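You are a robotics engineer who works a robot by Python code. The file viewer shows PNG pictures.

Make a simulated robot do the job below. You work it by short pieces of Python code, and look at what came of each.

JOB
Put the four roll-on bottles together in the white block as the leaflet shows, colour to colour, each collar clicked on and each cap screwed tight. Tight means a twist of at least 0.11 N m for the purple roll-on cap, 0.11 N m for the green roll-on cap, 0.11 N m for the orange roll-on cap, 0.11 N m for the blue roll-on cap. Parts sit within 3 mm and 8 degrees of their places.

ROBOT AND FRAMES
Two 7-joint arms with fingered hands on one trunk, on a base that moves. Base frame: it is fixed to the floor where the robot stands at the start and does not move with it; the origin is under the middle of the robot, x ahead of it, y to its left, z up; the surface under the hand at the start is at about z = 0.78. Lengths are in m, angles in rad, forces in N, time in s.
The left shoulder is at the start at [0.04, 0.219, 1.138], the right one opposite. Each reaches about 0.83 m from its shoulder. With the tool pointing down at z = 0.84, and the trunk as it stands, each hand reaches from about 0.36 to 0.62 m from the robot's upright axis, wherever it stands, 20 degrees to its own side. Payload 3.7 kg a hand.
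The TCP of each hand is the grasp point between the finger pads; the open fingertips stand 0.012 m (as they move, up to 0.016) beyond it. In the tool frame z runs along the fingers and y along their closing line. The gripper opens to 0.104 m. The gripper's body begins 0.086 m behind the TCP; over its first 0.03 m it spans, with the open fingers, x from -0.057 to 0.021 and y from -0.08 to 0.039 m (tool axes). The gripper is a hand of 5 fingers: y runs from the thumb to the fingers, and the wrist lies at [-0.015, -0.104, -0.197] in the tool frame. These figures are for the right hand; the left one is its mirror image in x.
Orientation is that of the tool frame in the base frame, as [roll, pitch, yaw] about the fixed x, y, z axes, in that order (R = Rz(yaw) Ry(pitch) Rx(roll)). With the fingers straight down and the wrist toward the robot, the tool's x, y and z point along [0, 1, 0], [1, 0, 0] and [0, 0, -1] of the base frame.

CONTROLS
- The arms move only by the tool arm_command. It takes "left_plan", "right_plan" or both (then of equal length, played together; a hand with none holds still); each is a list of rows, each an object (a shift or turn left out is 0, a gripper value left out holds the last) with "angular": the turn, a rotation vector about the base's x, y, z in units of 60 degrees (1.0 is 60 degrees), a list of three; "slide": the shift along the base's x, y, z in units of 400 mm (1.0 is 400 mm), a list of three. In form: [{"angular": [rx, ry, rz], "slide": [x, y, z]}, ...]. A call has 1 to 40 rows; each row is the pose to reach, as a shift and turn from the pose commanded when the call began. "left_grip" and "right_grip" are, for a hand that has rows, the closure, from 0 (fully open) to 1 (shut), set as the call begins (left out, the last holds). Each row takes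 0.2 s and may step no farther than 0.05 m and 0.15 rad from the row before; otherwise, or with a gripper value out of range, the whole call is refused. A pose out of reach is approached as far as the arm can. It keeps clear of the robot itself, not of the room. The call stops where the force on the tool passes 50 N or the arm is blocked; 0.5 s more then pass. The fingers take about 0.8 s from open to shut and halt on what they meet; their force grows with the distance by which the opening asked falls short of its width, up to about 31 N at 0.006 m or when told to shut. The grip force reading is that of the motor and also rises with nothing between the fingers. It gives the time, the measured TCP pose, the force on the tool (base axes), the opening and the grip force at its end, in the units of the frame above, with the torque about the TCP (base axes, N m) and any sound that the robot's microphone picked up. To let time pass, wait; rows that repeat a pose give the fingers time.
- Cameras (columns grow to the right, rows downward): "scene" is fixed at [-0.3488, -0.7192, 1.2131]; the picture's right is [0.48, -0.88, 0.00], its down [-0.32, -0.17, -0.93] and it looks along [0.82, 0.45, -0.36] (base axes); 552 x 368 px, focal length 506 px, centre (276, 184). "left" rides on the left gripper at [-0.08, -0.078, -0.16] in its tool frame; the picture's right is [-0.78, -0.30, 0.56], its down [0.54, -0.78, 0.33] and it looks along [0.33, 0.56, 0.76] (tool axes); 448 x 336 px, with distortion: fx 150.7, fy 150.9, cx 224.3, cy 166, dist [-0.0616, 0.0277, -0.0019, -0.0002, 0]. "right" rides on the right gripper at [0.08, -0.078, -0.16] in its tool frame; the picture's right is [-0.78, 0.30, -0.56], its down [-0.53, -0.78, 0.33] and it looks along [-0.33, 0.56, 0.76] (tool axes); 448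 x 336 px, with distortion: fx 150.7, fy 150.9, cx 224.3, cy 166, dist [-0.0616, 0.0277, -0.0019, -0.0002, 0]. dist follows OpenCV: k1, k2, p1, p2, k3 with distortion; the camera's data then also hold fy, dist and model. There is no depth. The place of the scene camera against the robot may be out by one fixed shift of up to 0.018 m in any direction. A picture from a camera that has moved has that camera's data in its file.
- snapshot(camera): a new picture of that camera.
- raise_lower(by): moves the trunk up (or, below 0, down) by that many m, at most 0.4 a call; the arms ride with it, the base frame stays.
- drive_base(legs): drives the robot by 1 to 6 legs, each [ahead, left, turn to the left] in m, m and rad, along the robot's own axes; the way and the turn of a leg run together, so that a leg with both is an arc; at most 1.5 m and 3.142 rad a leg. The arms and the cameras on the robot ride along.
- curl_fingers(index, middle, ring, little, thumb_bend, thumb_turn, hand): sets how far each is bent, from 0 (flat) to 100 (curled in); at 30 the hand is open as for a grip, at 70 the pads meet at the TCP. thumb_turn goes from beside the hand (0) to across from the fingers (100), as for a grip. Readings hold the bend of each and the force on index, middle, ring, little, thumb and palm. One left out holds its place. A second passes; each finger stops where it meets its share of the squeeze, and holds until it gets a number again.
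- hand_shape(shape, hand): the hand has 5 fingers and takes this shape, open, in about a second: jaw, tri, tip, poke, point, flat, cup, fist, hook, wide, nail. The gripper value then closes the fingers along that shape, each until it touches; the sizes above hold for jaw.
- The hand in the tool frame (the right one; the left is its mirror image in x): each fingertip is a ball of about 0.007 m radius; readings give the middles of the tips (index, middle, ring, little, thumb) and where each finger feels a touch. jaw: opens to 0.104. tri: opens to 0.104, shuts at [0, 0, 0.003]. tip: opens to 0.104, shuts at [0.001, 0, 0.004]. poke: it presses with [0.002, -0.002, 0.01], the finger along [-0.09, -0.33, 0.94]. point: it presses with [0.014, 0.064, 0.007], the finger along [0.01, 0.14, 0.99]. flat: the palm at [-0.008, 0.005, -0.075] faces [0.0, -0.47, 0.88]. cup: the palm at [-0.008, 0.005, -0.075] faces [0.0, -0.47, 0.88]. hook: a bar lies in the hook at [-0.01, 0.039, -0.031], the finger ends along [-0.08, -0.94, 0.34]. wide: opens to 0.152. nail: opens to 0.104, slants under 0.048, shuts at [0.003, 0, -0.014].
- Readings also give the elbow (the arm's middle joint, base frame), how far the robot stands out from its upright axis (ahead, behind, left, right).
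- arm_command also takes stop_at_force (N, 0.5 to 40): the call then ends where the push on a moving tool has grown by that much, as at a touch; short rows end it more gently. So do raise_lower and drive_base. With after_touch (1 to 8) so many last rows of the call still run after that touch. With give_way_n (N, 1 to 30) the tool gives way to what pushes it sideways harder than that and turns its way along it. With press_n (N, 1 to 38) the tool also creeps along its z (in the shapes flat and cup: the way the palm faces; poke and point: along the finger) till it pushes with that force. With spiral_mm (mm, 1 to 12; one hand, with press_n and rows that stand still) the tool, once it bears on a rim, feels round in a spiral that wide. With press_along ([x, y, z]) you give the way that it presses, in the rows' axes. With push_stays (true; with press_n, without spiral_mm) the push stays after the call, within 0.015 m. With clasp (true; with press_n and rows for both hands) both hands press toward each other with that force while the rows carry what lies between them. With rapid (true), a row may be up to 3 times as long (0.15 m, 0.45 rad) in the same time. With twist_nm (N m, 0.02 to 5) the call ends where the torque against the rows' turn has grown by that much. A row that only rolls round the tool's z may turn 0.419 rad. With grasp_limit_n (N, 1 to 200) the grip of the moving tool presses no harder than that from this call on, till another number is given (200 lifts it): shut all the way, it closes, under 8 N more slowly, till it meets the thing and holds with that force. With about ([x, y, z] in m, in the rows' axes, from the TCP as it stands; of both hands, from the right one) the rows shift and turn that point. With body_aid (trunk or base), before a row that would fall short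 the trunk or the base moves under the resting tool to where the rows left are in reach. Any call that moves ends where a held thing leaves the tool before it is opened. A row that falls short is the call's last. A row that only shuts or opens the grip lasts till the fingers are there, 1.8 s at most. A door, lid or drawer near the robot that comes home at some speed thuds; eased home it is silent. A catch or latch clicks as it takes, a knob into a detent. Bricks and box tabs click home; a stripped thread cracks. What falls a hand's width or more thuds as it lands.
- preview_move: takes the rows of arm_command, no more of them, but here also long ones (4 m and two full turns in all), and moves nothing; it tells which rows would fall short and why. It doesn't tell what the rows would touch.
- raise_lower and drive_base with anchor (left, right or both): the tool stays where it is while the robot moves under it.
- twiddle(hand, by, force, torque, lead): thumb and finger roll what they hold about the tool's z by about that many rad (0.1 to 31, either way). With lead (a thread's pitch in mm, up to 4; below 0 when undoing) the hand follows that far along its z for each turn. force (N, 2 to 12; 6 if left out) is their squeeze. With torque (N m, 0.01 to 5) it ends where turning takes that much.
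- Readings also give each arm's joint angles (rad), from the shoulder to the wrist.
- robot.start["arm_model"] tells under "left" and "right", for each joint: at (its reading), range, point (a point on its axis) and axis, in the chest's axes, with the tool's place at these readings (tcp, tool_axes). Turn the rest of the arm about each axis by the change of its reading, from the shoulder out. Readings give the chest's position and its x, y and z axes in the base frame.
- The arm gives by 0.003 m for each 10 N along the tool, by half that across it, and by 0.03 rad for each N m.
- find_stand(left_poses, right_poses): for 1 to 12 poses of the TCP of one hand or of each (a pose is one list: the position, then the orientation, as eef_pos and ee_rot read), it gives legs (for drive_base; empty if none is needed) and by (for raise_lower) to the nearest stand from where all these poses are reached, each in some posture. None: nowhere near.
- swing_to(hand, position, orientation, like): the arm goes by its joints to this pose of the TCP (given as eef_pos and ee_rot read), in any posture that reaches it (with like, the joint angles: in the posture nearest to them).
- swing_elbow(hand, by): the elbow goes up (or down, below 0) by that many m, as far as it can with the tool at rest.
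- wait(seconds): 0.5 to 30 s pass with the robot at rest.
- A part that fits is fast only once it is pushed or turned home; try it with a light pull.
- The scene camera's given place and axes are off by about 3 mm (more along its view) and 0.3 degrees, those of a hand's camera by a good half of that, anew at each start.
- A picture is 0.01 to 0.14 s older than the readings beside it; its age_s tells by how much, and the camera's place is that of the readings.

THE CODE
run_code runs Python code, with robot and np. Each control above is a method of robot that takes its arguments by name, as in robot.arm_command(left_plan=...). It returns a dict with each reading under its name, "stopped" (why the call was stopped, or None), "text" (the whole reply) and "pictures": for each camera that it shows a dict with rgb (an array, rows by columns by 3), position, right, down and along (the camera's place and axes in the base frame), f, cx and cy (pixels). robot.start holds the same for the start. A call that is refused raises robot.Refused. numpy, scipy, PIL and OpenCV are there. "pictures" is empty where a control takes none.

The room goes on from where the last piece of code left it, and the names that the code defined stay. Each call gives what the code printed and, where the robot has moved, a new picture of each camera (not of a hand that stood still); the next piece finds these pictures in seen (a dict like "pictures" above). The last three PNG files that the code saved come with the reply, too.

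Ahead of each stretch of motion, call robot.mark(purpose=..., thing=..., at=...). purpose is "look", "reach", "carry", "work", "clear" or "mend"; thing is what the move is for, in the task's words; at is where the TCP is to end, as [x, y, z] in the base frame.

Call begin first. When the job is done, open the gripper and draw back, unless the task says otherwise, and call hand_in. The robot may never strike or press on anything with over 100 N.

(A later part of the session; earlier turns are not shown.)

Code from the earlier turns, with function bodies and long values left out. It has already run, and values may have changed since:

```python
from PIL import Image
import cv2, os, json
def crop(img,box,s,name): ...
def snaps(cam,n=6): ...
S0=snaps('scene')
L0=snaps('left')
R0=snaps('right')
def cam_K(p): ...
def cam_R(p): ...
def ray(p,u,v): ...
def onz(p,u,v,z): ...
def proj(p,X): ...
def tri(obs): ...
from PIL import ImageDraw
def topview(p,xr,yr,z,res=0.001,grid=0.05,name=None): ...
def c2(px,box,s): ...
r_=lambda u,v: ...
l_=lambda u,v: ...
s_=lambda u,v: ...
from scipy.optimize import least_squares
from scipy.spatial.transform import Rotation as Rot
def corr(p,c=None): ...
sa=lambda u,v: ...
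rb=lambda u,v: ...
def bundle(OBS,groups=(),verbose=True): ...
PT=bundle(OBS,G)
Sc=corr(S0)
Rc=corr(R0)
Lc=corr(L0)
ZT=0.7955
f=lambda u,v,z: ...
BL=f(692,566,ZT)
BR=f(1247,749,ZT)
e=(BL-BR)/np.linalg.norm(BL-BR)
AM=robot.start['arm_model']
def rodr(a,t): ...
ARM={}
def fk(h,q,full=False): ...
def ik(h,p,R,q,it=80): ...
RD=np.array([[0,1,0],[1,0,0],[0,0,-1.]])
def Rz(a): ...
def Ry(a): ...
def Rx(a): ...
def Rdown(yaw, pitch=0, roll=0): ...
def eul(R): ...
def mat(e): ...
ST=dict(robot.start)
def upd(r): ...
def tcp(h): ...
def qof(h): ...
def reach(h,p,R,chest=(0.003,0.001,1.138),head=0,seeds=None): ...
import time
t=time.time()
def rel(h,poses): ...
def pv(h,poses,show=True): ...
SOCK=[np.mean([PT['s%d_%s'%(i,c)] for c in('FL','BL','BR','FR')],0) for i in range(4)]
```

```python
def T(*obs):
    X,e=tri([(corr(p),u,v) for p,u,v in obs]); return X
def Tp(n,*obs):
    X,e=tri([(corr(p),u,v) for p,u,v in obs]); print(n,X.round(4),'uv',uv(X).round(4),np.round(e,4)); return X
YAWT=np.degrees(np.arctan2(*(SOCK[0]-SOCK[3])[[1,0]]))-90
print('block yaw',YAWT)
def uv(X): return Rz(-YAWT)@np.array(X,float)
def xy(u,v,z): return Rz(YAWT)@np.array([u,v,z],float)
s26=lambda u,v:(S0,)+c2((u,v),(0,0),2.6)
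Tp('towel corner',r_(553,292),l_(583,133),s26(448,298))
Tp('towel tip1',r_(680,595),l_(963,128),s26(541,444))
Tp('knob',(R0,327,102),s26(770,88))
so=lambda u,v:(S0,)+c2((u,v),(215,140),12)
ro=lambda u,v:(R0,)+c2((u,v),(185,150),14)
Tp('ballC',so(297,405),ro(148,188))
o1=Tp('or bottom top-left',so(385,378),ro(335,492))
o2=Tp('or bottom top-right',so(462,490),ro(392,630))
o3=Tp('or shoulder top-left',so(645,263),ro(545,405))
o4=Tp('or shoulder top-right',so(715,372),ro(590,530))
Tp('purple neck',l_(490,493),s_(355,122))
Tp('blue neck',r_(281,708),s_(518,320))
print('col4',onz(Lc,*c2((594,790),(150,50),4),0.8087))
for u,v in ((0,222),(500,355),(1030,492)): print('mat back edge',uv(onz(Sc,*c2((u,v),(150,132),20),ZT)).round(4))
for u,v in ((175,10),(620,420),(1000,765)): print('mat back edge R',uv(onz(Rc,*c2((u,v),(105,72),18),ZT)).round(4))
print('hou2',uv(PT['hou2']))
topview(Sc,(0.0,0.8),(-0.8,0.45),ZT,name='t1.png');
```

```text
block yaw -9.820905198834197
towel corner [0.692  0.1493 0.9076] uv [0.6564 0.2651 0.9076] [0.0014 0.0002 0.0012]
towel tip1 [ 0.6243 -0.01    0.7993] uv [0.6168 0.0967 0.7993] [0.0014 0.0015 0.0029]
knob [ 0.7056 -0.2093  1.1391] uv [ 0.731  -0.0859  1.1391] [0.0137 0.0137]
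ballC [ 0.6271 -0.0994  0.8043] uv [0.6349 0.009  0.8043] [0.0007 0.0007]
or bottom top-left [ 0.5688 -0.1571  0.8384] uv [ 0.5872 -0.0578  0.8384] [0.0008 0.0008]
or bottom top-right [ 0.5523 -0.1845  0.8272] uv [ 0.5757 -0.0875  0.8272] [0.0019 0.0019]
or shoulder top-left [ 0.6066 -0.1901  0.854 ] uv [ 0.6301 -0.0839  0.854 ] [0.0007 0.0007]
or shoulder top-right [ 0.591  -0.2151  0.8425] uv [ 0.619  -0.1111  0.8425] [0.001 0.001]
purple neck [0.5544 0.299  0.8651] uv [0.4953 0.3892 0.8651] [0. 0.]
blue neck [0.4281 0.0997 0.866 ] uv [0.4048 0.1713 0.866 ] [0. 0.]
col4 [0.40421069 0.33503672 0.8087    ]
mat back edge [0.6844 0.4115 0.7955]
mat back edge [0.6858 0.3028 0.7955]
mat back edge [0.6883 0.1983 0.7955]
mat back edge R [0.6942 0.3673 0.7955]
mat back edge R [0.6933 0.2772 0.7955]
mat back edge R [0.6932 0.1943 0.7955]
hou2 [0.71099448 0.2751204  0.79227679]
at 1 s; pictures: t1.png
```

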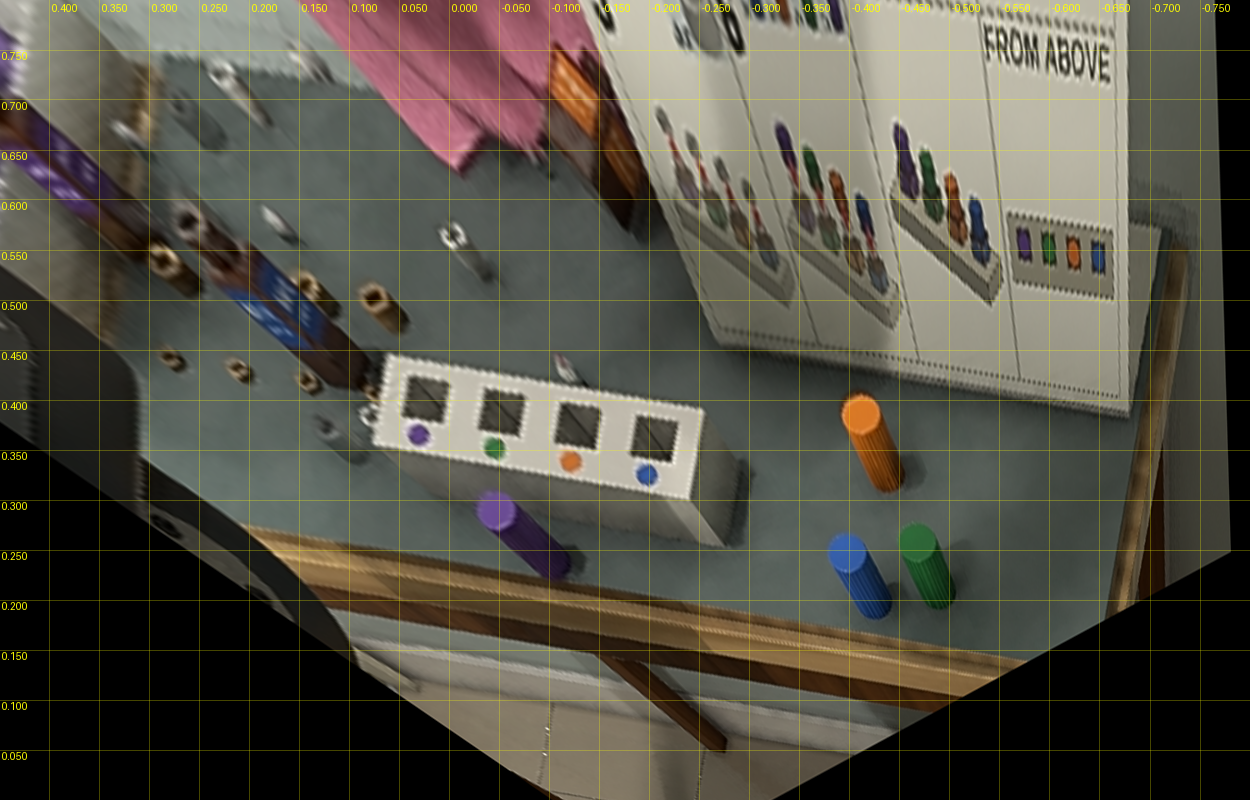

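```python
ZT=0.793
MOUNT={'right':(np.array([0.08,-0.078,-0.16]),),'left':(np.array([-0.08,-0.078,-0.16]),)}
def mount(h,p,r):
    P,R=np.array(r[h+'_eef_pos']),mat(r[h+'_ee_rot'])
    return R.T@(np.array(p['position'])-P), cam_R(p)@R
for h in('left','right'): MOUNT[h]=mount(h,robot.start['pictures'][h],robot.start); print(h,MOUNT[h][0].round(4),MOUNT[h][1].round(3))
def simcam(h,P,R):
    q=dict(R0 if h=='right' else L0); t,M=MOUNT[h]
    q['position']=P+R@t; q['right'],q['down'],q['along']=M@R.T
    return q
maskR=np.zeros((336,448),np.uint8)
cv2.fillPoly(maskR,[np.array([(222,156),(262,136),(282,142),(345,192),(448,208),(448,336),(335,336),(308,292),(300,268),(270,220),(222,242),(204,251),(194,242),(222,216),(232,196),(262,178),(250,172),(235,170)])],1)
# hand as spheres in the right tool frame
HS=[((0.006,0.059,0.003),0.009),((-0.028,0.06,0),0.009),((-0.043,0.057,-0.019),0.009),((0,-0.06,0.002),0.009),((0.005,0.06,-0.04),0.014),((-0.04,0.06,-0.04),0.014),((0,-0.055,-0.04),0.014),
((0.0,0.025,-0.085),0.024),((-0.036,0.025,-0.085),0.024),((0,-0.045,-0.085),0.025),((-0.015,-0.02,-0.11),0.042),((-0.015,-0.065,-0.15),0.045),((-0.015,-0.104,-0.197),0.055),((0.08,-0.078,-0.16),0.03),((0.04,-0.078,-0.16),0.03)]
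def spheres(h,P,R,q=None,chest=None):
    m=np.array([1,1,1.]) if h=='right' else np.array([-1,1,1.])
    out=[(P+R@(np.array(c)*m),r) for c,r in HS]
    if q is not None:
        cp=np.array(ST['chest position']) if chest is None else np.array(chest); CA=np.array(ST['chest axes']).T
        pts=fk(h,q,True)[2]@CA.T+cp
        for t in np.linspace(0,1,6): out.append((pts[3]*(1-t)+pts[5]*t,0.06))
    return out
def clr(sp,towel=True):
    best=(9,None)
    for i,(c,r) in enumerate(sp):
        u,v,z=uv(c)
        ds={'wall':0.72-u,'table':z-ZT}
        s=np.clip(((u-0.496)*0.492+(z-0.795)*0.87),0,0.30)
        ds['leaf']=np.linalg.norm([u-(0.496+0.492*s),v-np.clip(v,-0.6,-0.186),z-(0.795+0.87*s)])
        if towel: ds['towel']=np.linalg.norm([max(0,0.645-u),v-np.clip(v,-0.2,0.27)])
        for k,d in ds.items():
            if d-r<best[0]: best=(d-r,k,i)
    return best
G_=np.array([xy(u,v,0.82) for u in np.arange(0.56,0.68,0.02) for v in np.arange(-0.58,-0.13,0.03)])
def vis(h,P,R):
    c=simcam(h,P,R); px=proj(c,G_); ok=(px[:,0]>3)&(px[:,0]<444)&(px[:,1]>3)&(px[:,1]<332)
    m=maskR if h=='right' else maskR[:,::-1]
    ok&=m[np.clip(px[:,1],0,335).astype(int),np.clip(px[:,0],0,447).astype(int)]==0
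    o=uv(c['position']); g=G_@Rz(-YAWT).T
    n=np.array([0.87,0,-0.492]); d0=(o-[0.496,0,0.795])@n; d1=(g-[0.496,0,0.795])@n
    t=d0/(d0-d1); X=o+(g-o)*t[:,None]
    ok&=~((t>0)&(t<1)&(X[:,1]<-0.186)&(X[:,2]<1.056))
    return ok
rng=np.random.default_rng(0); cand=[]
for i in range(9000):
    P=xy(rng.uniform(0.45,0.62),rng.uniform(-0.15,0.15),rng.uniform(0.87,1.0)); a=(rng.uniform(-80,20),rng.uniform(-20,45),rng.uniform(-45,45)); R=Rdown(*a)
    s=vis('right',P,R).mean()
    if s>0.3 and clr(spheres('right',P,R))[0]>0.02: cand.append((s,P,a))
cand.sort(key=lambda c:-c[0]); n=0
for s,P,a in cand[:150]:
    q,e=reach('right',P,Rdown(*a))
    if e<1e-3: print(round(s,2),uv(P).round(3),np.round(a),q.round(2),clr(spheres('right',P,Rdown(*a),q))); n+=1
    if n>14: break
```

```text
left [-0.0809 -0.078  -0.1599] [[-0.775 -0.298  0.557]
 [ 0.537 -0.775  0.333]
 [ 0.332  0.558  0.761]]
right [ 0.0801 -0.0762 -0.1613] [[-0.776  0.294 -0.557]
 [-0.533 -0.779  0.331]
 [-0.336  0.554  0.761]]
1.0 [ 0.538 -0.022  0.875] [-61.  41. -30.] [ 1.61 -0.28 -2.42  1.11 -1.94  1.97 -1.17] (np.float64(0.037734024810916596), 'table', 3)
1.0 [ 0.521 -0.099  0.9  ] [-64.  27. -41.] [ 1.74 -0.04 -2.34  1.28 -1.75  1.98 -1.3 ] (np.float64(0.039603269830291804), 'leaf', 1)
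1.0 [0.469 0.016 0.875] [-66.  -0. -41.] [ 1.65 -0.28 -2.33  0.77 -1.26  1.98 -1.37] (np.float64(0.05290154560701646), 'towel', 13)
1.0 [ 0.518 -0.023  0.928] [-79.  24. -26.] [ 1.8  -0.29 -2.46  0.92 -1.37  1.98 -1.13] (np.float64(0.031177800041378295), 'towel', 13)
1.0 [0.469 0.062 0.877] [-75. -16. -22.] [ 1.52 -0.02 -1.68  1.   -1.58  1.98 -0.89] (np.float64(0.032151469571619656), 'towel', 13)
1.0 [ 0.501 -0.116  0.931] [-77.  27. -36.] [ 1.87 -0.04 -2.42  1.31 -1.48  1.98 -1.14] (np.float64(0.03643608583925645), 'leaf', 0)
1.0 [0.505 0.101 0.873] [-69. -10. -15.] [ 1.52 -0.19 -1.72  0.78 -1.77  1.9  -1.06] (np.float64(0.031842488152639264), 'towel', 13)
1.0 [ 0.484 -0.089  0.88 ] [-59. -14. -34.] [ 1.62  0.28 -1.9   1.27 -1.58  1.98 -1.28] (np.float64(0.030684259854845936), 'towel', 13)
1.0 [ 0.507 -0.024  0.915] [-77.  17. -33.] [ 1.77 -0.27 -2.44  0.87 -1.3   1.98 -1.24] (np.float64(0.028230807519912055), 'towel', 13)
1.0 [0.511 0.033 0.87 ] [-67.   4. -25.] [ 1.56 -0.19 -1.97  0.82 -1.72  1.98 -1.2 ] (np.float64(0.035973660330796436), 'towel', 13)
1.0 [ 0.556 -0.083  0.899] [-68.  31. -39.] [ 1.66 -0.13 -2.37  0.99 -1.81  1.98 -1.42] (np.float64(0.02037660586558311), 'towel', 4)
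1.0 [ 0.529 -0.098  0.884] [-76.  33. -24.] [ 1.71 -0.07 -2.39  1.22 -1.7   1.98 -0.96] (np.float64(0.037240372363418296), 'leaf', 1)
1.0 [0.465 0.009 0.953] [-65. -15. -42.] [ 1.88 -0.22 -2.46  0.81 -0.86  1.98 -1.47] (np.float64(0.025680704188923792), 'towel', 13)
1.0 [0.566 0.    0.931] [-66.  40. -26.] [ 1.67 -0.34 -2.41  0.88 -1.88  1.97 -1.31] (np.float64(0.024885009571533737), 'towel', 4)
1.0 [0.464 0.048 0.881] [-76. -11. -30.] [ 1.62 -0.13 -1.98  0.83 -1.32  1.98 -1.04] (np.float64(0.027679313076919093), 'towel', 13)
at 1 s; pictures: none, as the robot has not moved
```

```python
cand=[]
for u in (0.48,0.52,0.56):
  for v in (-0.1,-0.05,0.0,0.05):
    for z in (0.88,0.92):
      for a in [(y,p,r) for y in (-30,-40,-50) for p in (0,15) for r in (0,-15,-25)]:
        P=xy(u,v,z);R=Rdown(*a)
        if clr(spheres('right',P,R))[0]<0.025: continue
        s=vis('right',P,R).mean()
        if s>0.45: cand.append((s,P,a))
cand.sort(key=lambda c:-c[0]); n=0
for s,P,a in cand[:200]:
    q,e=reach('right',P,Rdown(*a))
    if e<1e-3 and q[5]<1.9 and q[1]>0.0: print(round(s,2),uv(P).round(3),np.round(a),q.round(2),clr(spheres('right',P,Rdown(*a),q))); n+=1
    if n>18: break
```

```text
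0.48 [0.52 0.05 0.88] [-50   0   0] [ 1.55  0.14 -1.74  1.48 -2.09  1.79 -0.94] (np.float64(0.06193221624156854), 'towel', 4)
0.46 [0.48 0.05 0.88] [-50   0   0] [ 1.55  0.15 -1.74  1.63 -2.06  1.86 -0.81] (np.float64(0.07499999999999997), 'table', 0)
at 1 s; pictures: none, as the robot has not moved
```

```python
from scipy.spatial.transform import Slerp
def slerp(Ra,Rb,t): return Rot.from_rotvec(Rot.from_matrix(Rb@Ra.T).as_rotvec()*t).as_matrix()@Ra
def ang(Ra,Rb): return np.linalg.norm(Rot.from_matrix(Rb@Ra.T).as_rotvec())
def lerp(a,b,t): return (a[0]*(1-t)+b[0]*t,slerp(a[1],b[1],t))
def dense(start,wps,blend=0.03):
    W=[start]+[(np.array(p,float),R) for p,R in wps]; out=[W[0]]
    for i in range(1,len(W)):
        a=out[-1]; b=W[i]
        if i<len(W)-1 and blend>0:
            L0_=np.linalg.norm(b[0]-W[i-1][0]); L1=np.linalg.norm(W[i+1][0]-b[0])
            t0=min(0.45,blend/max(L0_,1e-6)); t1=min(0.45,blend/max(L1,1e-6))
            e0=lerp(b,W[i-1],t0); e1=lerp(b,W[i+1],t1)
            out+=[lerp(a,e0,t) for t in np.linspace(0,1,30)[1:]]
            out+=[lerp(lerp(e0,b,t),lerp(b,e1,t),t) for t in np.linspace(0,1,16)[1:]]
        else: out+=[lerp(a,b,t) for t in np.linspace(0,1,30)[1:]]
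    return out
def timed(D,v=0.04,w=0.12,n=None,ramp=2.0):
    c=np.concatenate([[0],np.cumsum([max(np.linalg.norm(b[0]-a[0])/v,ang(a[1],b[1])/w,1e-9) for a,b in zip(D[:-1],D[1:])])])
    N=n or max(1,int(np.ceil(c[-1]+ramp)))
    tt=np.linspace(0,N,400); rr=min(ramp,N/2); vel=np.minimum(1,np.minimum(tt/rr,(N-tt)/rr)); s=np.cumsum(vel); s=s/s[-1]*c[-1]
    out=[]
    for k in range(1,N+1):
        sk=np.interp(k,tt,s); i=int(np.clip(np.searchsorted(c,sk),1,len(D)-1)); out.append(lerp(D[i-1],D[i],float(np.clip((sk-c[i-1])/(c[i]-c[i-1]),0,1))))
    return out
def plan(h,wps,v=0.04,w=0.12,blend=0.03,n=None,ramp=2.0): return timed(dense(tcp(h),wps,blend),v,w,n,ramp)
PICS={}
def keep(r):
    for k,p in r.get('pictures',{}).items(): p['cam']=k; PICS[k]=p
def rep(r,hs=('left','right')):
    print('t',r.get('time_s'),'stopped:',r.get('stopped'))
    for h in hs:
        if h+'_eef_pos' in r:
            print(' ',h,'pos',r[h+'_eef_pos'],'rot',r[h+'_ee_rot'],'F',r.get(h+'_mean force',r.get(h+'_force')),'T',r.get(h+'_torque'),'w',r.get(h+'_width'),'gf',r.get(h+'_gripper_force'),'ff',r.get(h+'_finger forces'),'q',np.round(r.get(h+'_joint angles',[]),2).tolist())
    known=('time_s','left_','right_','trunk travel','robot x','stands out','chest ')
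    for l in r['text'].split('\n'):
        if not l.startswith(known) or 'touch' in l: print('  >',l)
def send(plans,grips={},quiet=False,**kw):
    a={h+'_plan':rel(h,ps) for h,ps in plans.items()}
    a.update({h+'_grip':float(g) for h,g in grips.items() if g is not None})
    r=robot.arm_command(**a,**kw); upd(r); keep(r)
    if not quiet: rep(r,list(plans))
    return r
def go(h,wps,grip=None,v=0.04,w=0.12,blend=0.03,hold=0,n=None,ramp=2.0,**kw):
    ps=plan(h,wps,v,w,blend,n,ramp); ps+= [ps[-1]]*hold
    return send({h:ps},{h:grip},**kw)
def check(h,wps,**k):
    ps=plan(h,wps,**k); r=robot.preview_move(**{h+'_plan':rel(h,ps)}); print(len(ps),'rows;',r['text'].split('\n')[0])
    q=qof(h); cp=np.array(ST['chest position']); CA=np.array(ST['chest axes']).T; worst=(9,)
    for P,R in ps:
        q,e=ik(h,CA.T@(P-cp),CA.T@R,q); c=clr(spheres(h,P,R,q))
        if c[0]<worst[0]: worst=c
    print('  worst clearance',worst,'q end',q.round(2))
    return r
for P,a in ((xy(0.51,0.0,0.90),(-55,5,-15)),(xy(0.52,-0.03,0.90),(-55,15,-20)),(xy(0.52,0.02,0.89),(-60,10,-15))):
    print(vis('right',P,Rdown(*a)).mean()); check('right',[(P,Rdown(*a))])
```

```text
0.36666666666666664
11 rows; every row is in reach
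  worst clearance (np.float64(0.06962361948383645), 'towel', 4) q end [ 1.61  0.11 -1.81  1.39 -1.95  1.97 -1.06]
0.36666666666666664
11 rows; every row is in reach
  worst clearance (np.float64(0.06097175235160825), 'towel', 4) q end [ 1.67  0.08 -1.98  1.41 -1.96  1.98 -1.09]
0.37777777777777777
11 rows; every row is in reach
  worst clearance (np.float64(0.06399727831374681), 'towel', 4) q end [ 1.6  -0.03 -1.88  1.2  -1.95  1.98 -1.04]
at 1 s; pictures: scene
```

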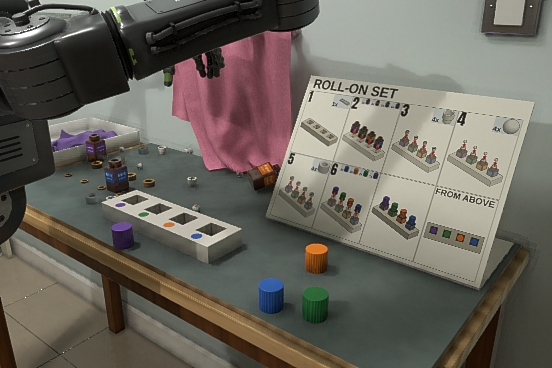

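```python
P=xy(0.535,0.02,0.89);R=Rdown(-55,8,-15)
print(vis('right',P,R).mean()); check('right',[(P,R)])
robot.mark(purpose='look',thing='green bottle and orange bottle',at=P.tolist())
r=go('right',[(P,R)],hold=1)
def shot(cam,n=3):
    ims=[];ps=[]
    for i in range(n):
        r=robot.snapshot(camera=cam); p=r['pictures'][cam]; ims.append(p['rgb'].astype(float)); ps.append(p)
    p=dict(p); p['rgb']=np.clip(np.mean(ims,0),0,255).astype(np.uint8); p['cam']=cam
    for k in('position','right','down','along'): p[k]=np.mean([q[k] for q in ps],0)
    return p
R1=shot('right'); crop(R1['rgb'],(0,0,448,336),3.2,'a.png')
```

```text
0.12222222222222222
11 rows; every row is in reach
  worst clearance (np.float64(0.04581149334589753), 'towel', 4) q end [ 1.58  0.01 -1.84  1.21 -2.02  1.94 -1.14]
t 4.4 stopped: None
  right pos [0.5311, -0.0716, 0.895] rot [3.003, 0.262, 0.611] F [-0.3, 0.7, -0.5] T [0.0, 0.0, 0.02] w 0.1035 gf 0.0 ff [0.0, 0.0, 0.0, 0.0, 0.0, 0.1] q [1.66, 0.0, -1.94, 1.24, -1.9, 1.88, -1.1]
  > right joints allow a turn about the tool's z of: [0.698, -1.745]
at 4 s; pictures: scene, right, a.png
```

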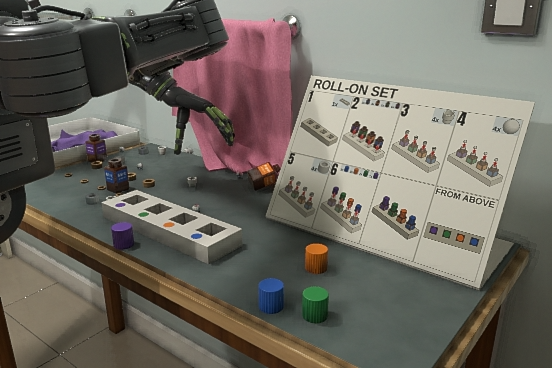

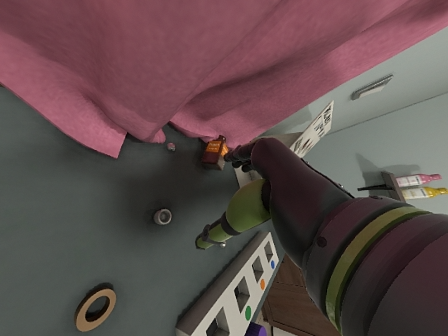

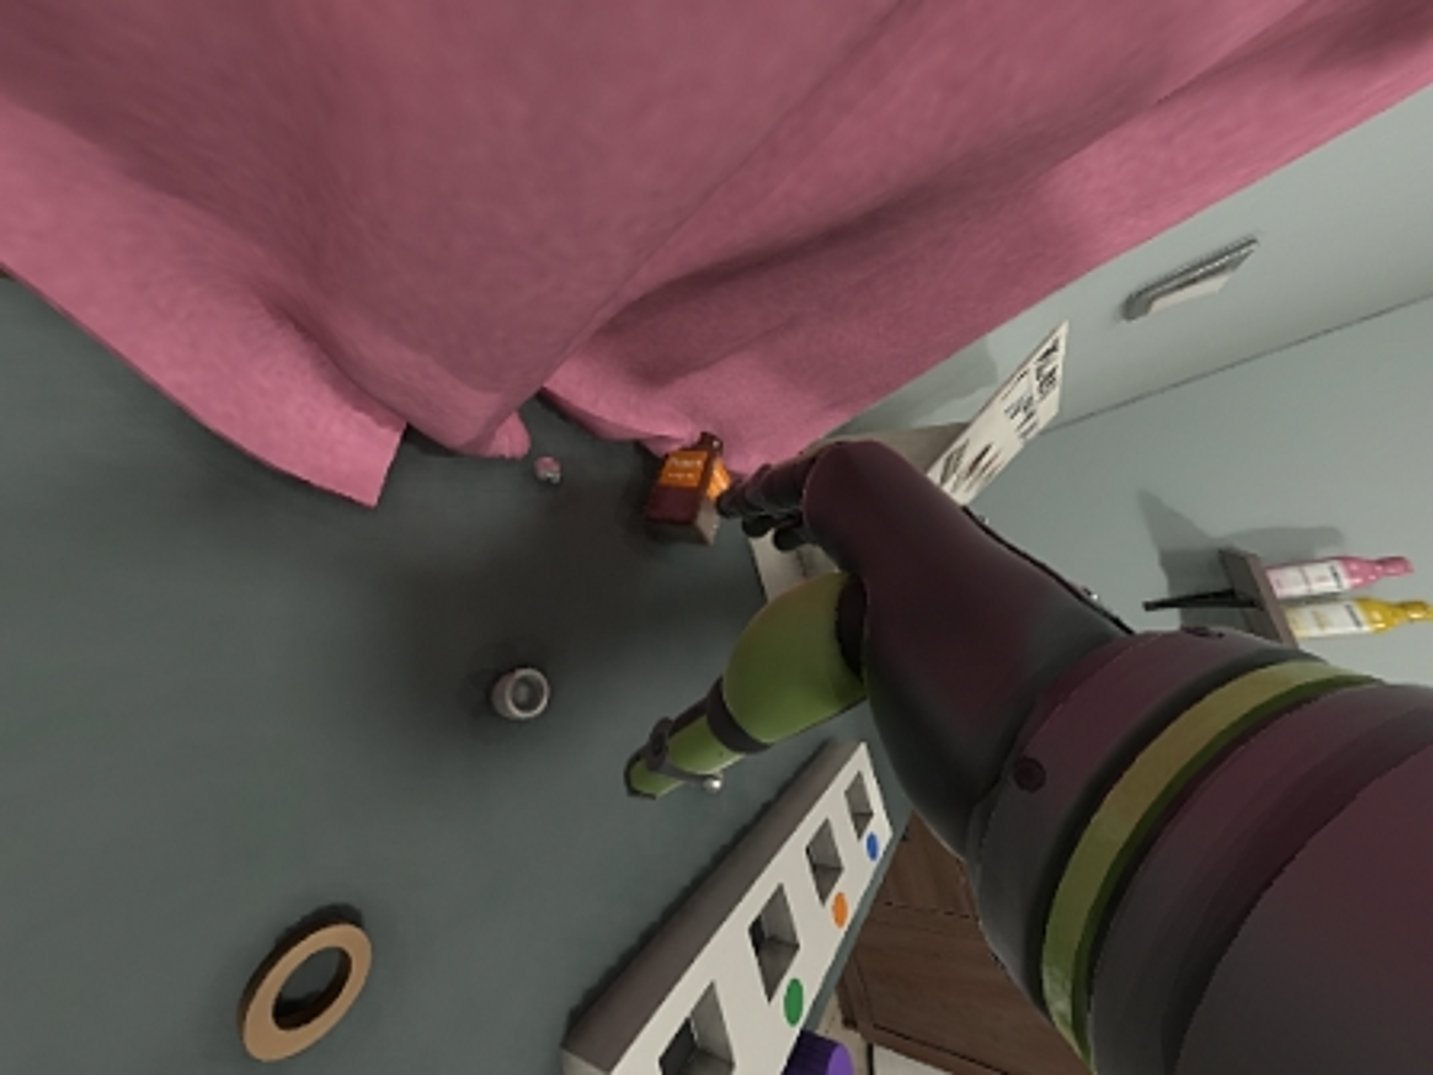

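```python
R1=shot('right',8); S1=shot('scene',3)
def bright(img,g=0.6): return (255*(img/255.)**g).astype(np.uint8)
crop(bright(R1['rgb']),(110,90,280,205),8,'a.png')
crop(bright(R1['rgb']),(215,90,345,200),9,'b.png')
crop(bright(S1['rgb'],0.8),(160,10,320,200),6,'c.png')
```

```text
at 4 s; pictures: a.png, b.png, c.png
```

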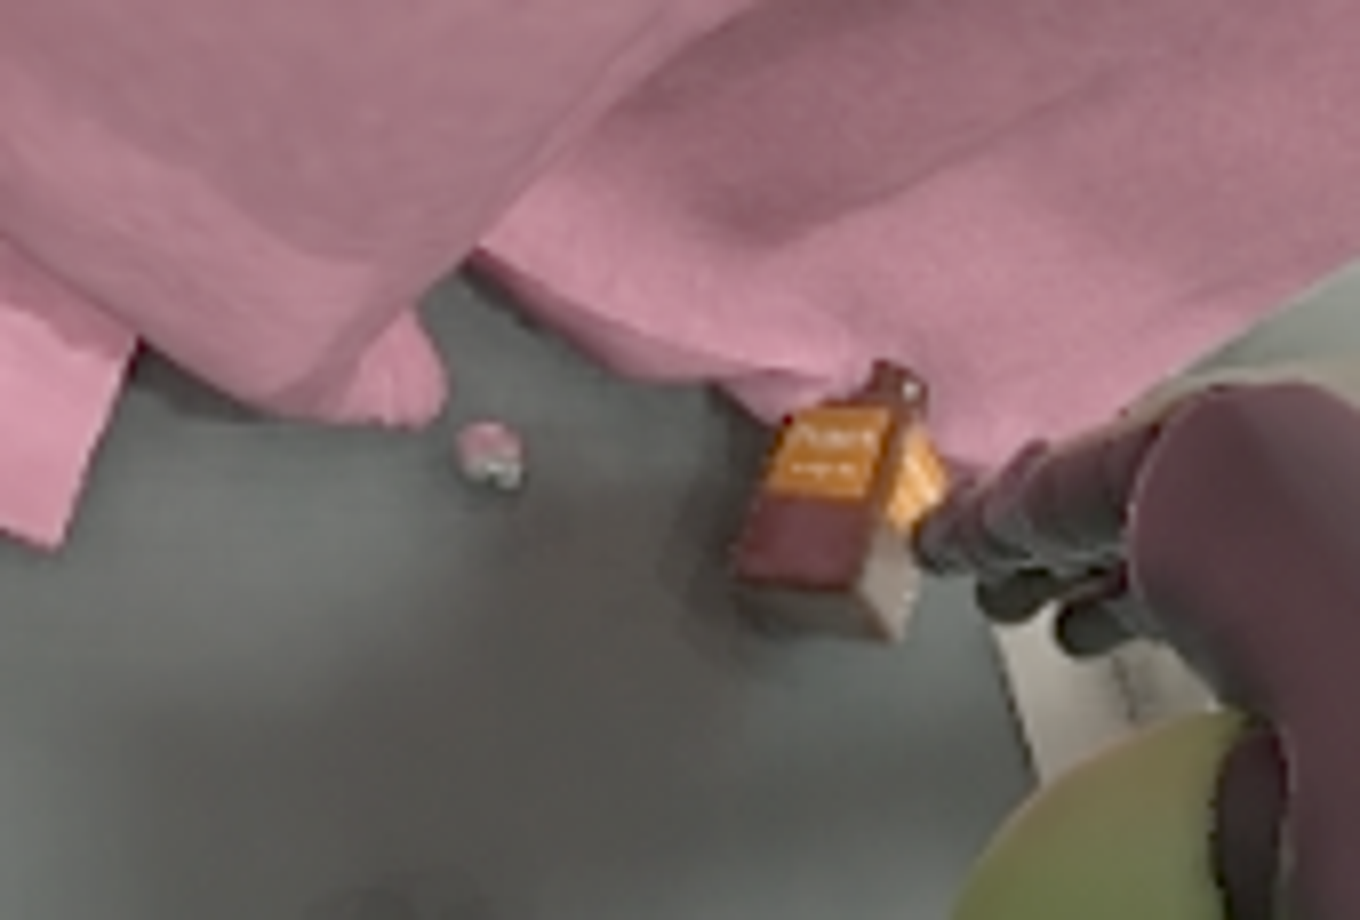

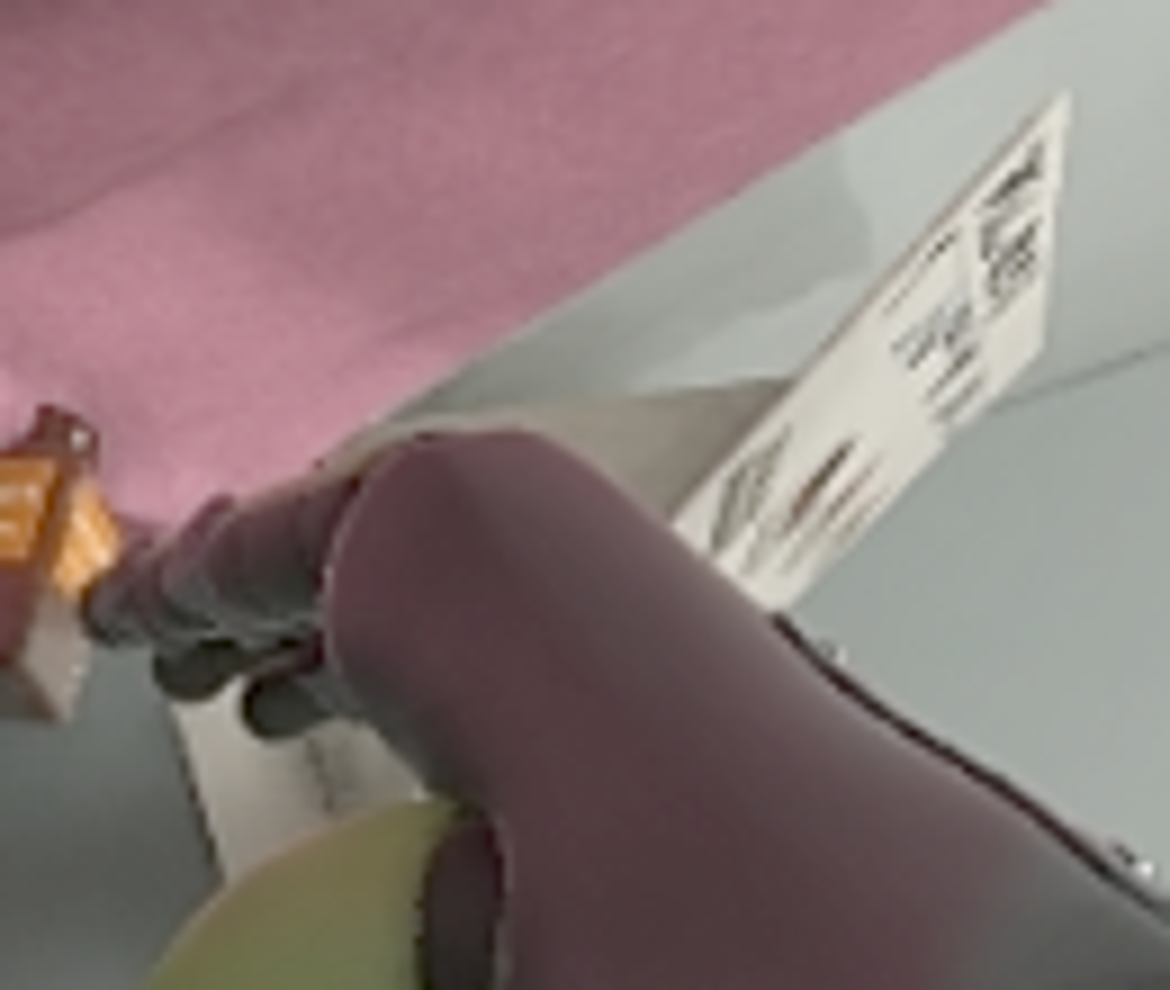

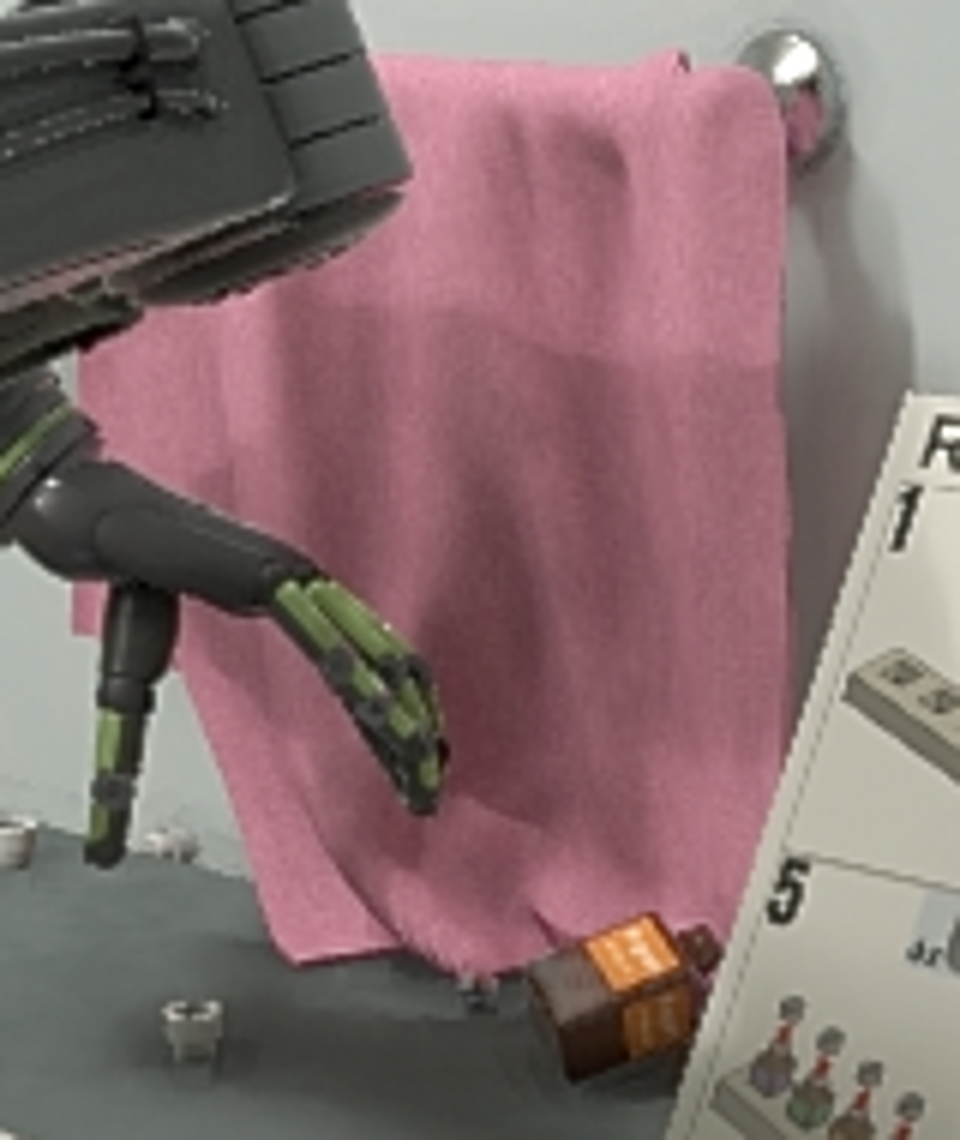

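```python
crop(bright(L0['rgb'],0.7),(0,0,448,336),3.2,'a.png')
crop(bright(S1['rgb'],0.7),(0,0,552,368),2.7,'b.png')
crop(bright(R0['rgb'],0.7),(0,0,448,336),3.2,'c.png')
```

```text
at 4 s; pictures: a.png, b.png, c.png
```

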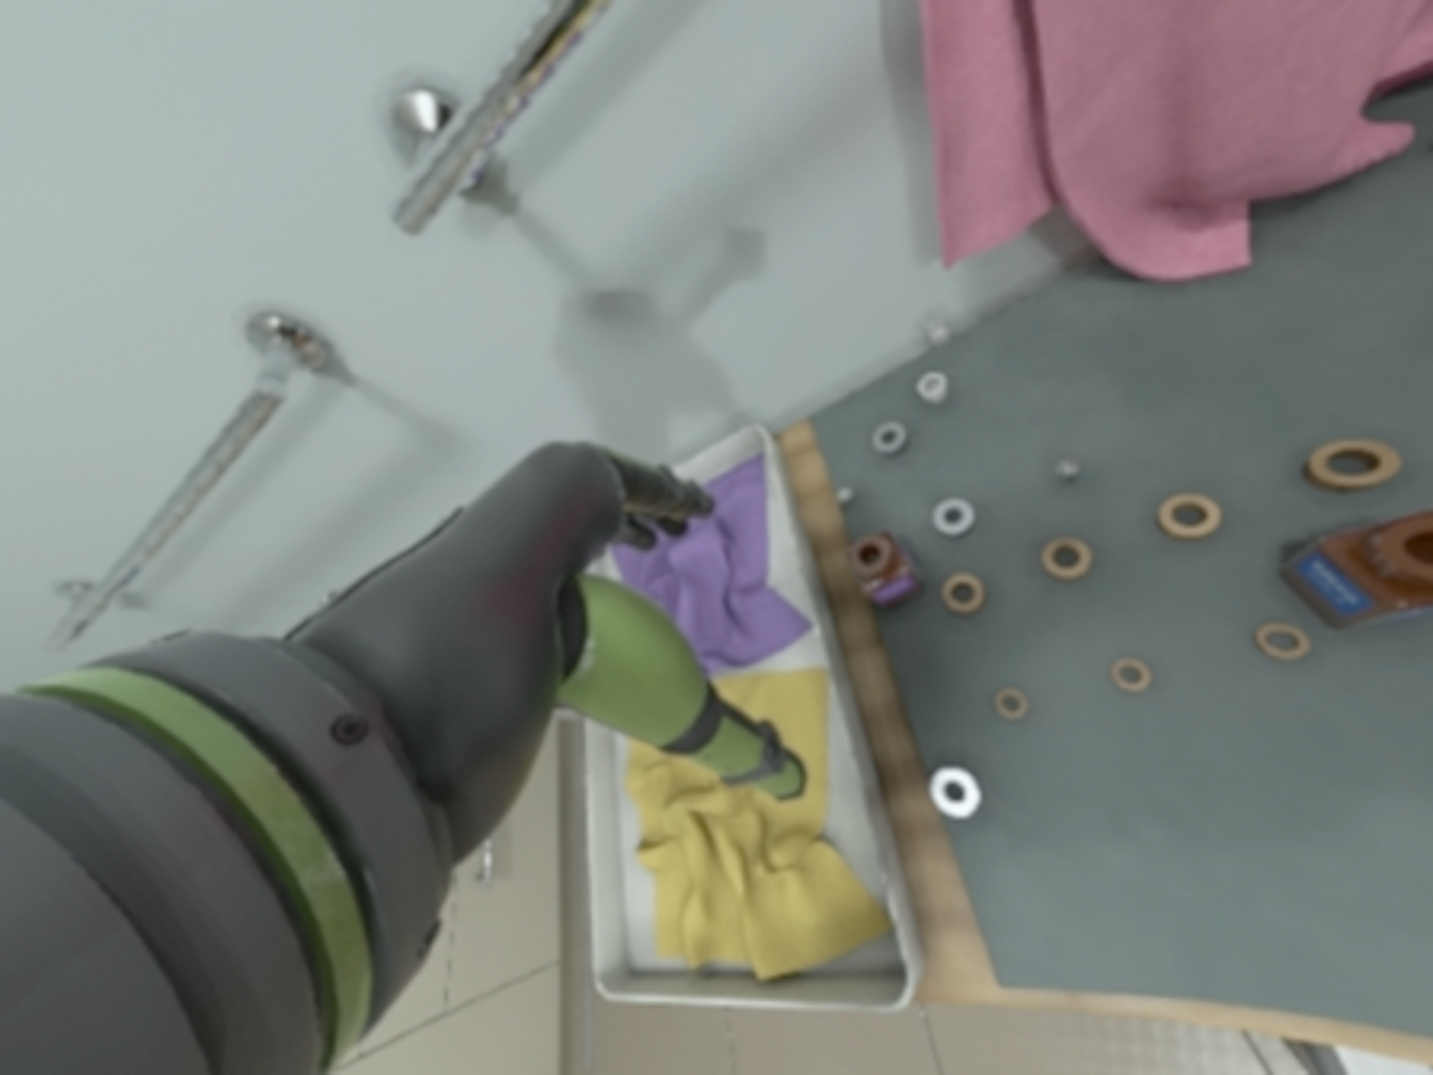

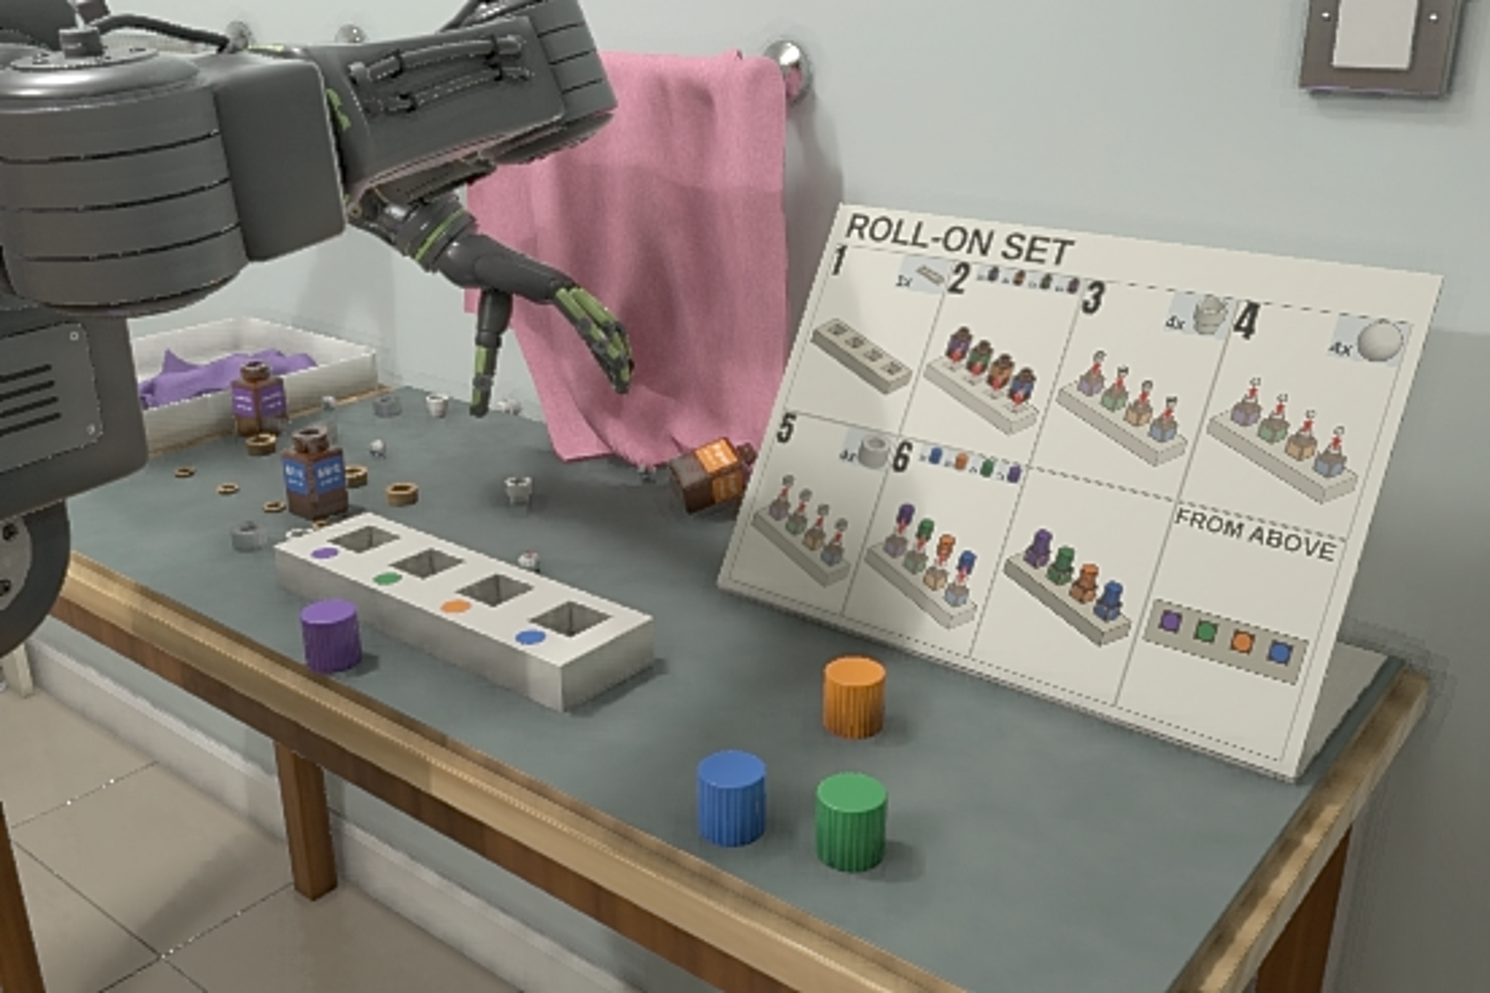

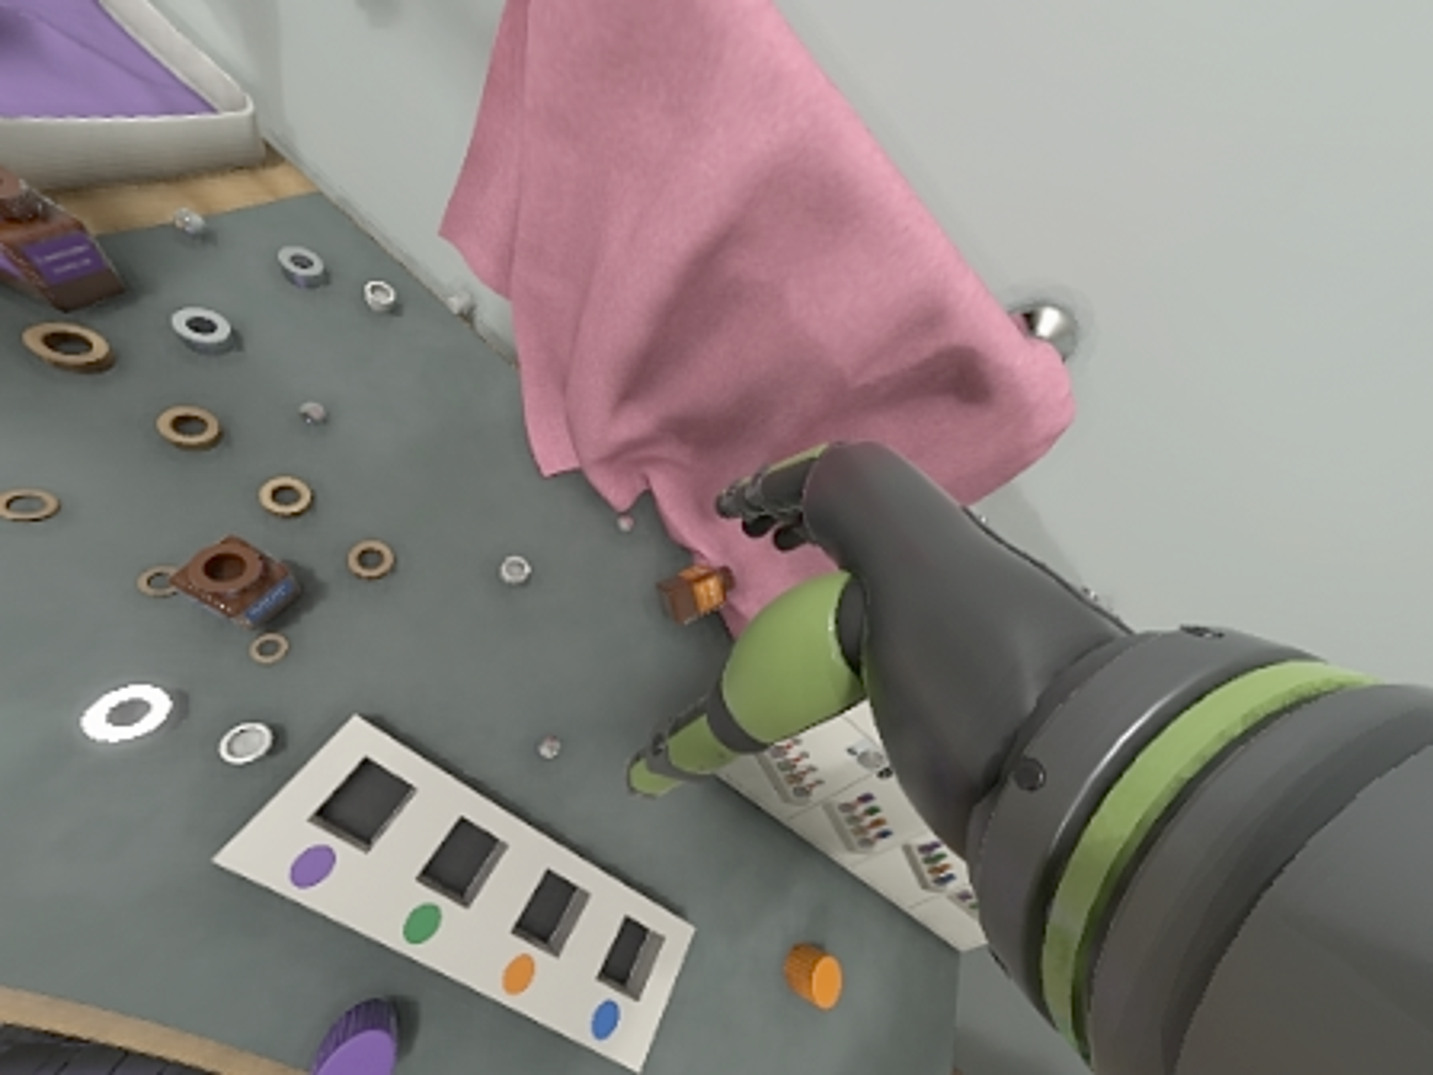

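```python
r1=lambda u,v:(R1,)+c2((u,v),(110,90),8)
cor={'bTL':(1,1,0),'bTR':(1,-1,0),'bDR':(-1,-1,0),'bDL':(-1,1,0),'sTL':(1,1,1),'sTR':(1,-1,1),'sDL':(-1,1,1),'sDR':(-1,-1,1)}
ob=[('bTL',so(385,378)),('bTR',so(462,490)),('bDR',so(487,607)),('bDL',so(410,490)),('sTL',so(645,263)),('sTR',so(715,372)),
('bTL',ro(335,492)),('bTR',ro(392,630)),('bDL',ro(280,460)),('sTL',ro(545,405)),('sTR',ro(590,530)),('sDL',ro(480,372)),
('bDL',r1(735,578)),('bTL',r1(855,588)),('bTR',r1(895,643)),('sDL',r1(785,412)),('sTL',r1(905,402))]
a_=np.array([0.733,-0.61,0.296]);n_=np.array([-0.448,-0.109,0.885]); Rb0=np.array([n_,np.cross(a_,n_),a_]).T; U,_,Vt=np.linalg.svd(Rb0);Rb0=U@Vt
if Rb0[1,1]<0: cor={k:(a,-b,c) for k,(a,b,c) in cor.items()}
def resb(x):
    R=Rot.from_rotvec(x[3:6]).as_matrix()@Rb0; o=[]
    for n,(p,u,v) in ob:
        a,b,c=cor[n]; o+=list(proj(corr(p),x[:3]+R@[a*x[6]/2,b*x[6]/2,c*x[7]])[0]-[u,v])
    return np.array(o)
s=least_squares(resb,[0.57,-0.17,0.816,0,0,0,0.036,0.053],loss='soft_l1',f_scale=0.5); xb=s.x; RbO=Rot.from_rotvec(xb[3:6]).as_matrix()@Rb0
print(xb.round(4),RbO.round(3),s.fun.round(1))
for n,(a,b,c) in cor.items(): print(n,uv(xb[:3]+RbO@[a*xb[6]/2,b*xb[6]/2,c*xb[7]]).round(4))
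def cyl(c,R,r,z,n=40): return np.array([c+R@[r*np.cos(t),r*np.sin(t),z] for t in np.linspace(0,2*np.pi,n)])
def bottle_lines(c,R,w=0.036,L=0.056,rn=0.0135,H=0.072):
    sq=lambda z:np.array([c+R@[a*w/2,b*w/2,z] for a,b in((1,1),(1,-1),(-1,-1),(-1,1),(1,1))])
    return [sq(0),sq(L)]+[np.array([sq(0)[i],sq(L)[i]]) for i in range(4)]+[cyl(c,R,rn,H)]
def overlay(p,lines,name=None,center=None,half=None,size=700,g=0.7,cols=None):
    pc=corr(p); allp=np.vstack([proj(pc,l) for l in lines]) if lines else None
    cc=proj(pc,center)[0] if center is not None else (allp.min(0)+allp.max(0))/2
    half=half or max(14,(allp.max(0)-allp.min(0)).max()*0.75)
    x0,y0=int(round(cc[0]-half)),int(round(cc[1]-half)); n=int(2*half); sc=size/n
    im=Image.fromarray(bright(p['rgb'],g)).crop((x0,y0,x0+n,y0+n)).resize((size,size),Image.BICUBIC); d=ImageDraw.Draw(im)
    for i,l in enumerate(lines):
        q=(proj(pc,l)-[x0,y0]+0.5)*sc; d.line([tuple(a) for a in q],fill=(cols[i] if cols else (0,255,255)),width=1)
    im.info['box']=(x0,y0,sc)
    if name: im.save(name)
    return im
def row(ims,name):
    W=sum(i.width for i in ims); o=Image.new('RGB',(W,max(i.height for i in ims))); x=0
    for i in ims: o.paste(i,(x,0)); x+=i.width
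    o.save(name); print([i.info.get('box') for i in ims])
row([overlay(p,bottle_lines(xb[:3],RbO,xb[6],xb[7]),size=520) for p in (S0,R0,R1)],'a.png')
d=np.abs(S1['rgb'].astype(int)-S0['rgb']).max(2)
crop(np.clip(d*8,0,255).astype(np.uint8),(140,60,330,230),5,'b.png')
```

```text
[ 0.5676 -0.1686  0.8192  0.0303  0.0242  0.0165  0.0336  0.0521] [[-0.425 -0.505  0.751]
 [-0.143 -0.782 -0.607]
 [ 0.894 -0.366  0.26 ]] [ 0.6 -1.   0.5 -0.9  0.1 -0.4  0.3 -0.1 -0.2  0.   0.6  0.1  0.3  0.
 -0.6  0.2 -0.  -0.   0.2 -0.6 -0.3  0.2 -0.1 -0.  -0.4  0.6 -0.6  1.
  0.   0.5  0.3 -0.6 -0.4  1.3]
bTL [ 0.5875 -0.0585  0.8404]
bTR [ 0.5753 -0.0873  0.8281]
bDR [ 0.5885 -0.0801  0.7981]
bDL [ 0.6008 -0.0514  0.8104]
sTL [ 0.6315 -0.083   0.8539]
sTR [ 0.6192 -0.1117  0.8416]
sDL [ 0.6447 -0.0758  0.8239]
sDR [ 0.6325 -0.1046  0.8116]
[(238, 149, 9.81132075471698), (198, 166, 13.68421052631579), (187, 125, 9.62962962962963)]
at 4 s; pictures: a.png, b.png
```

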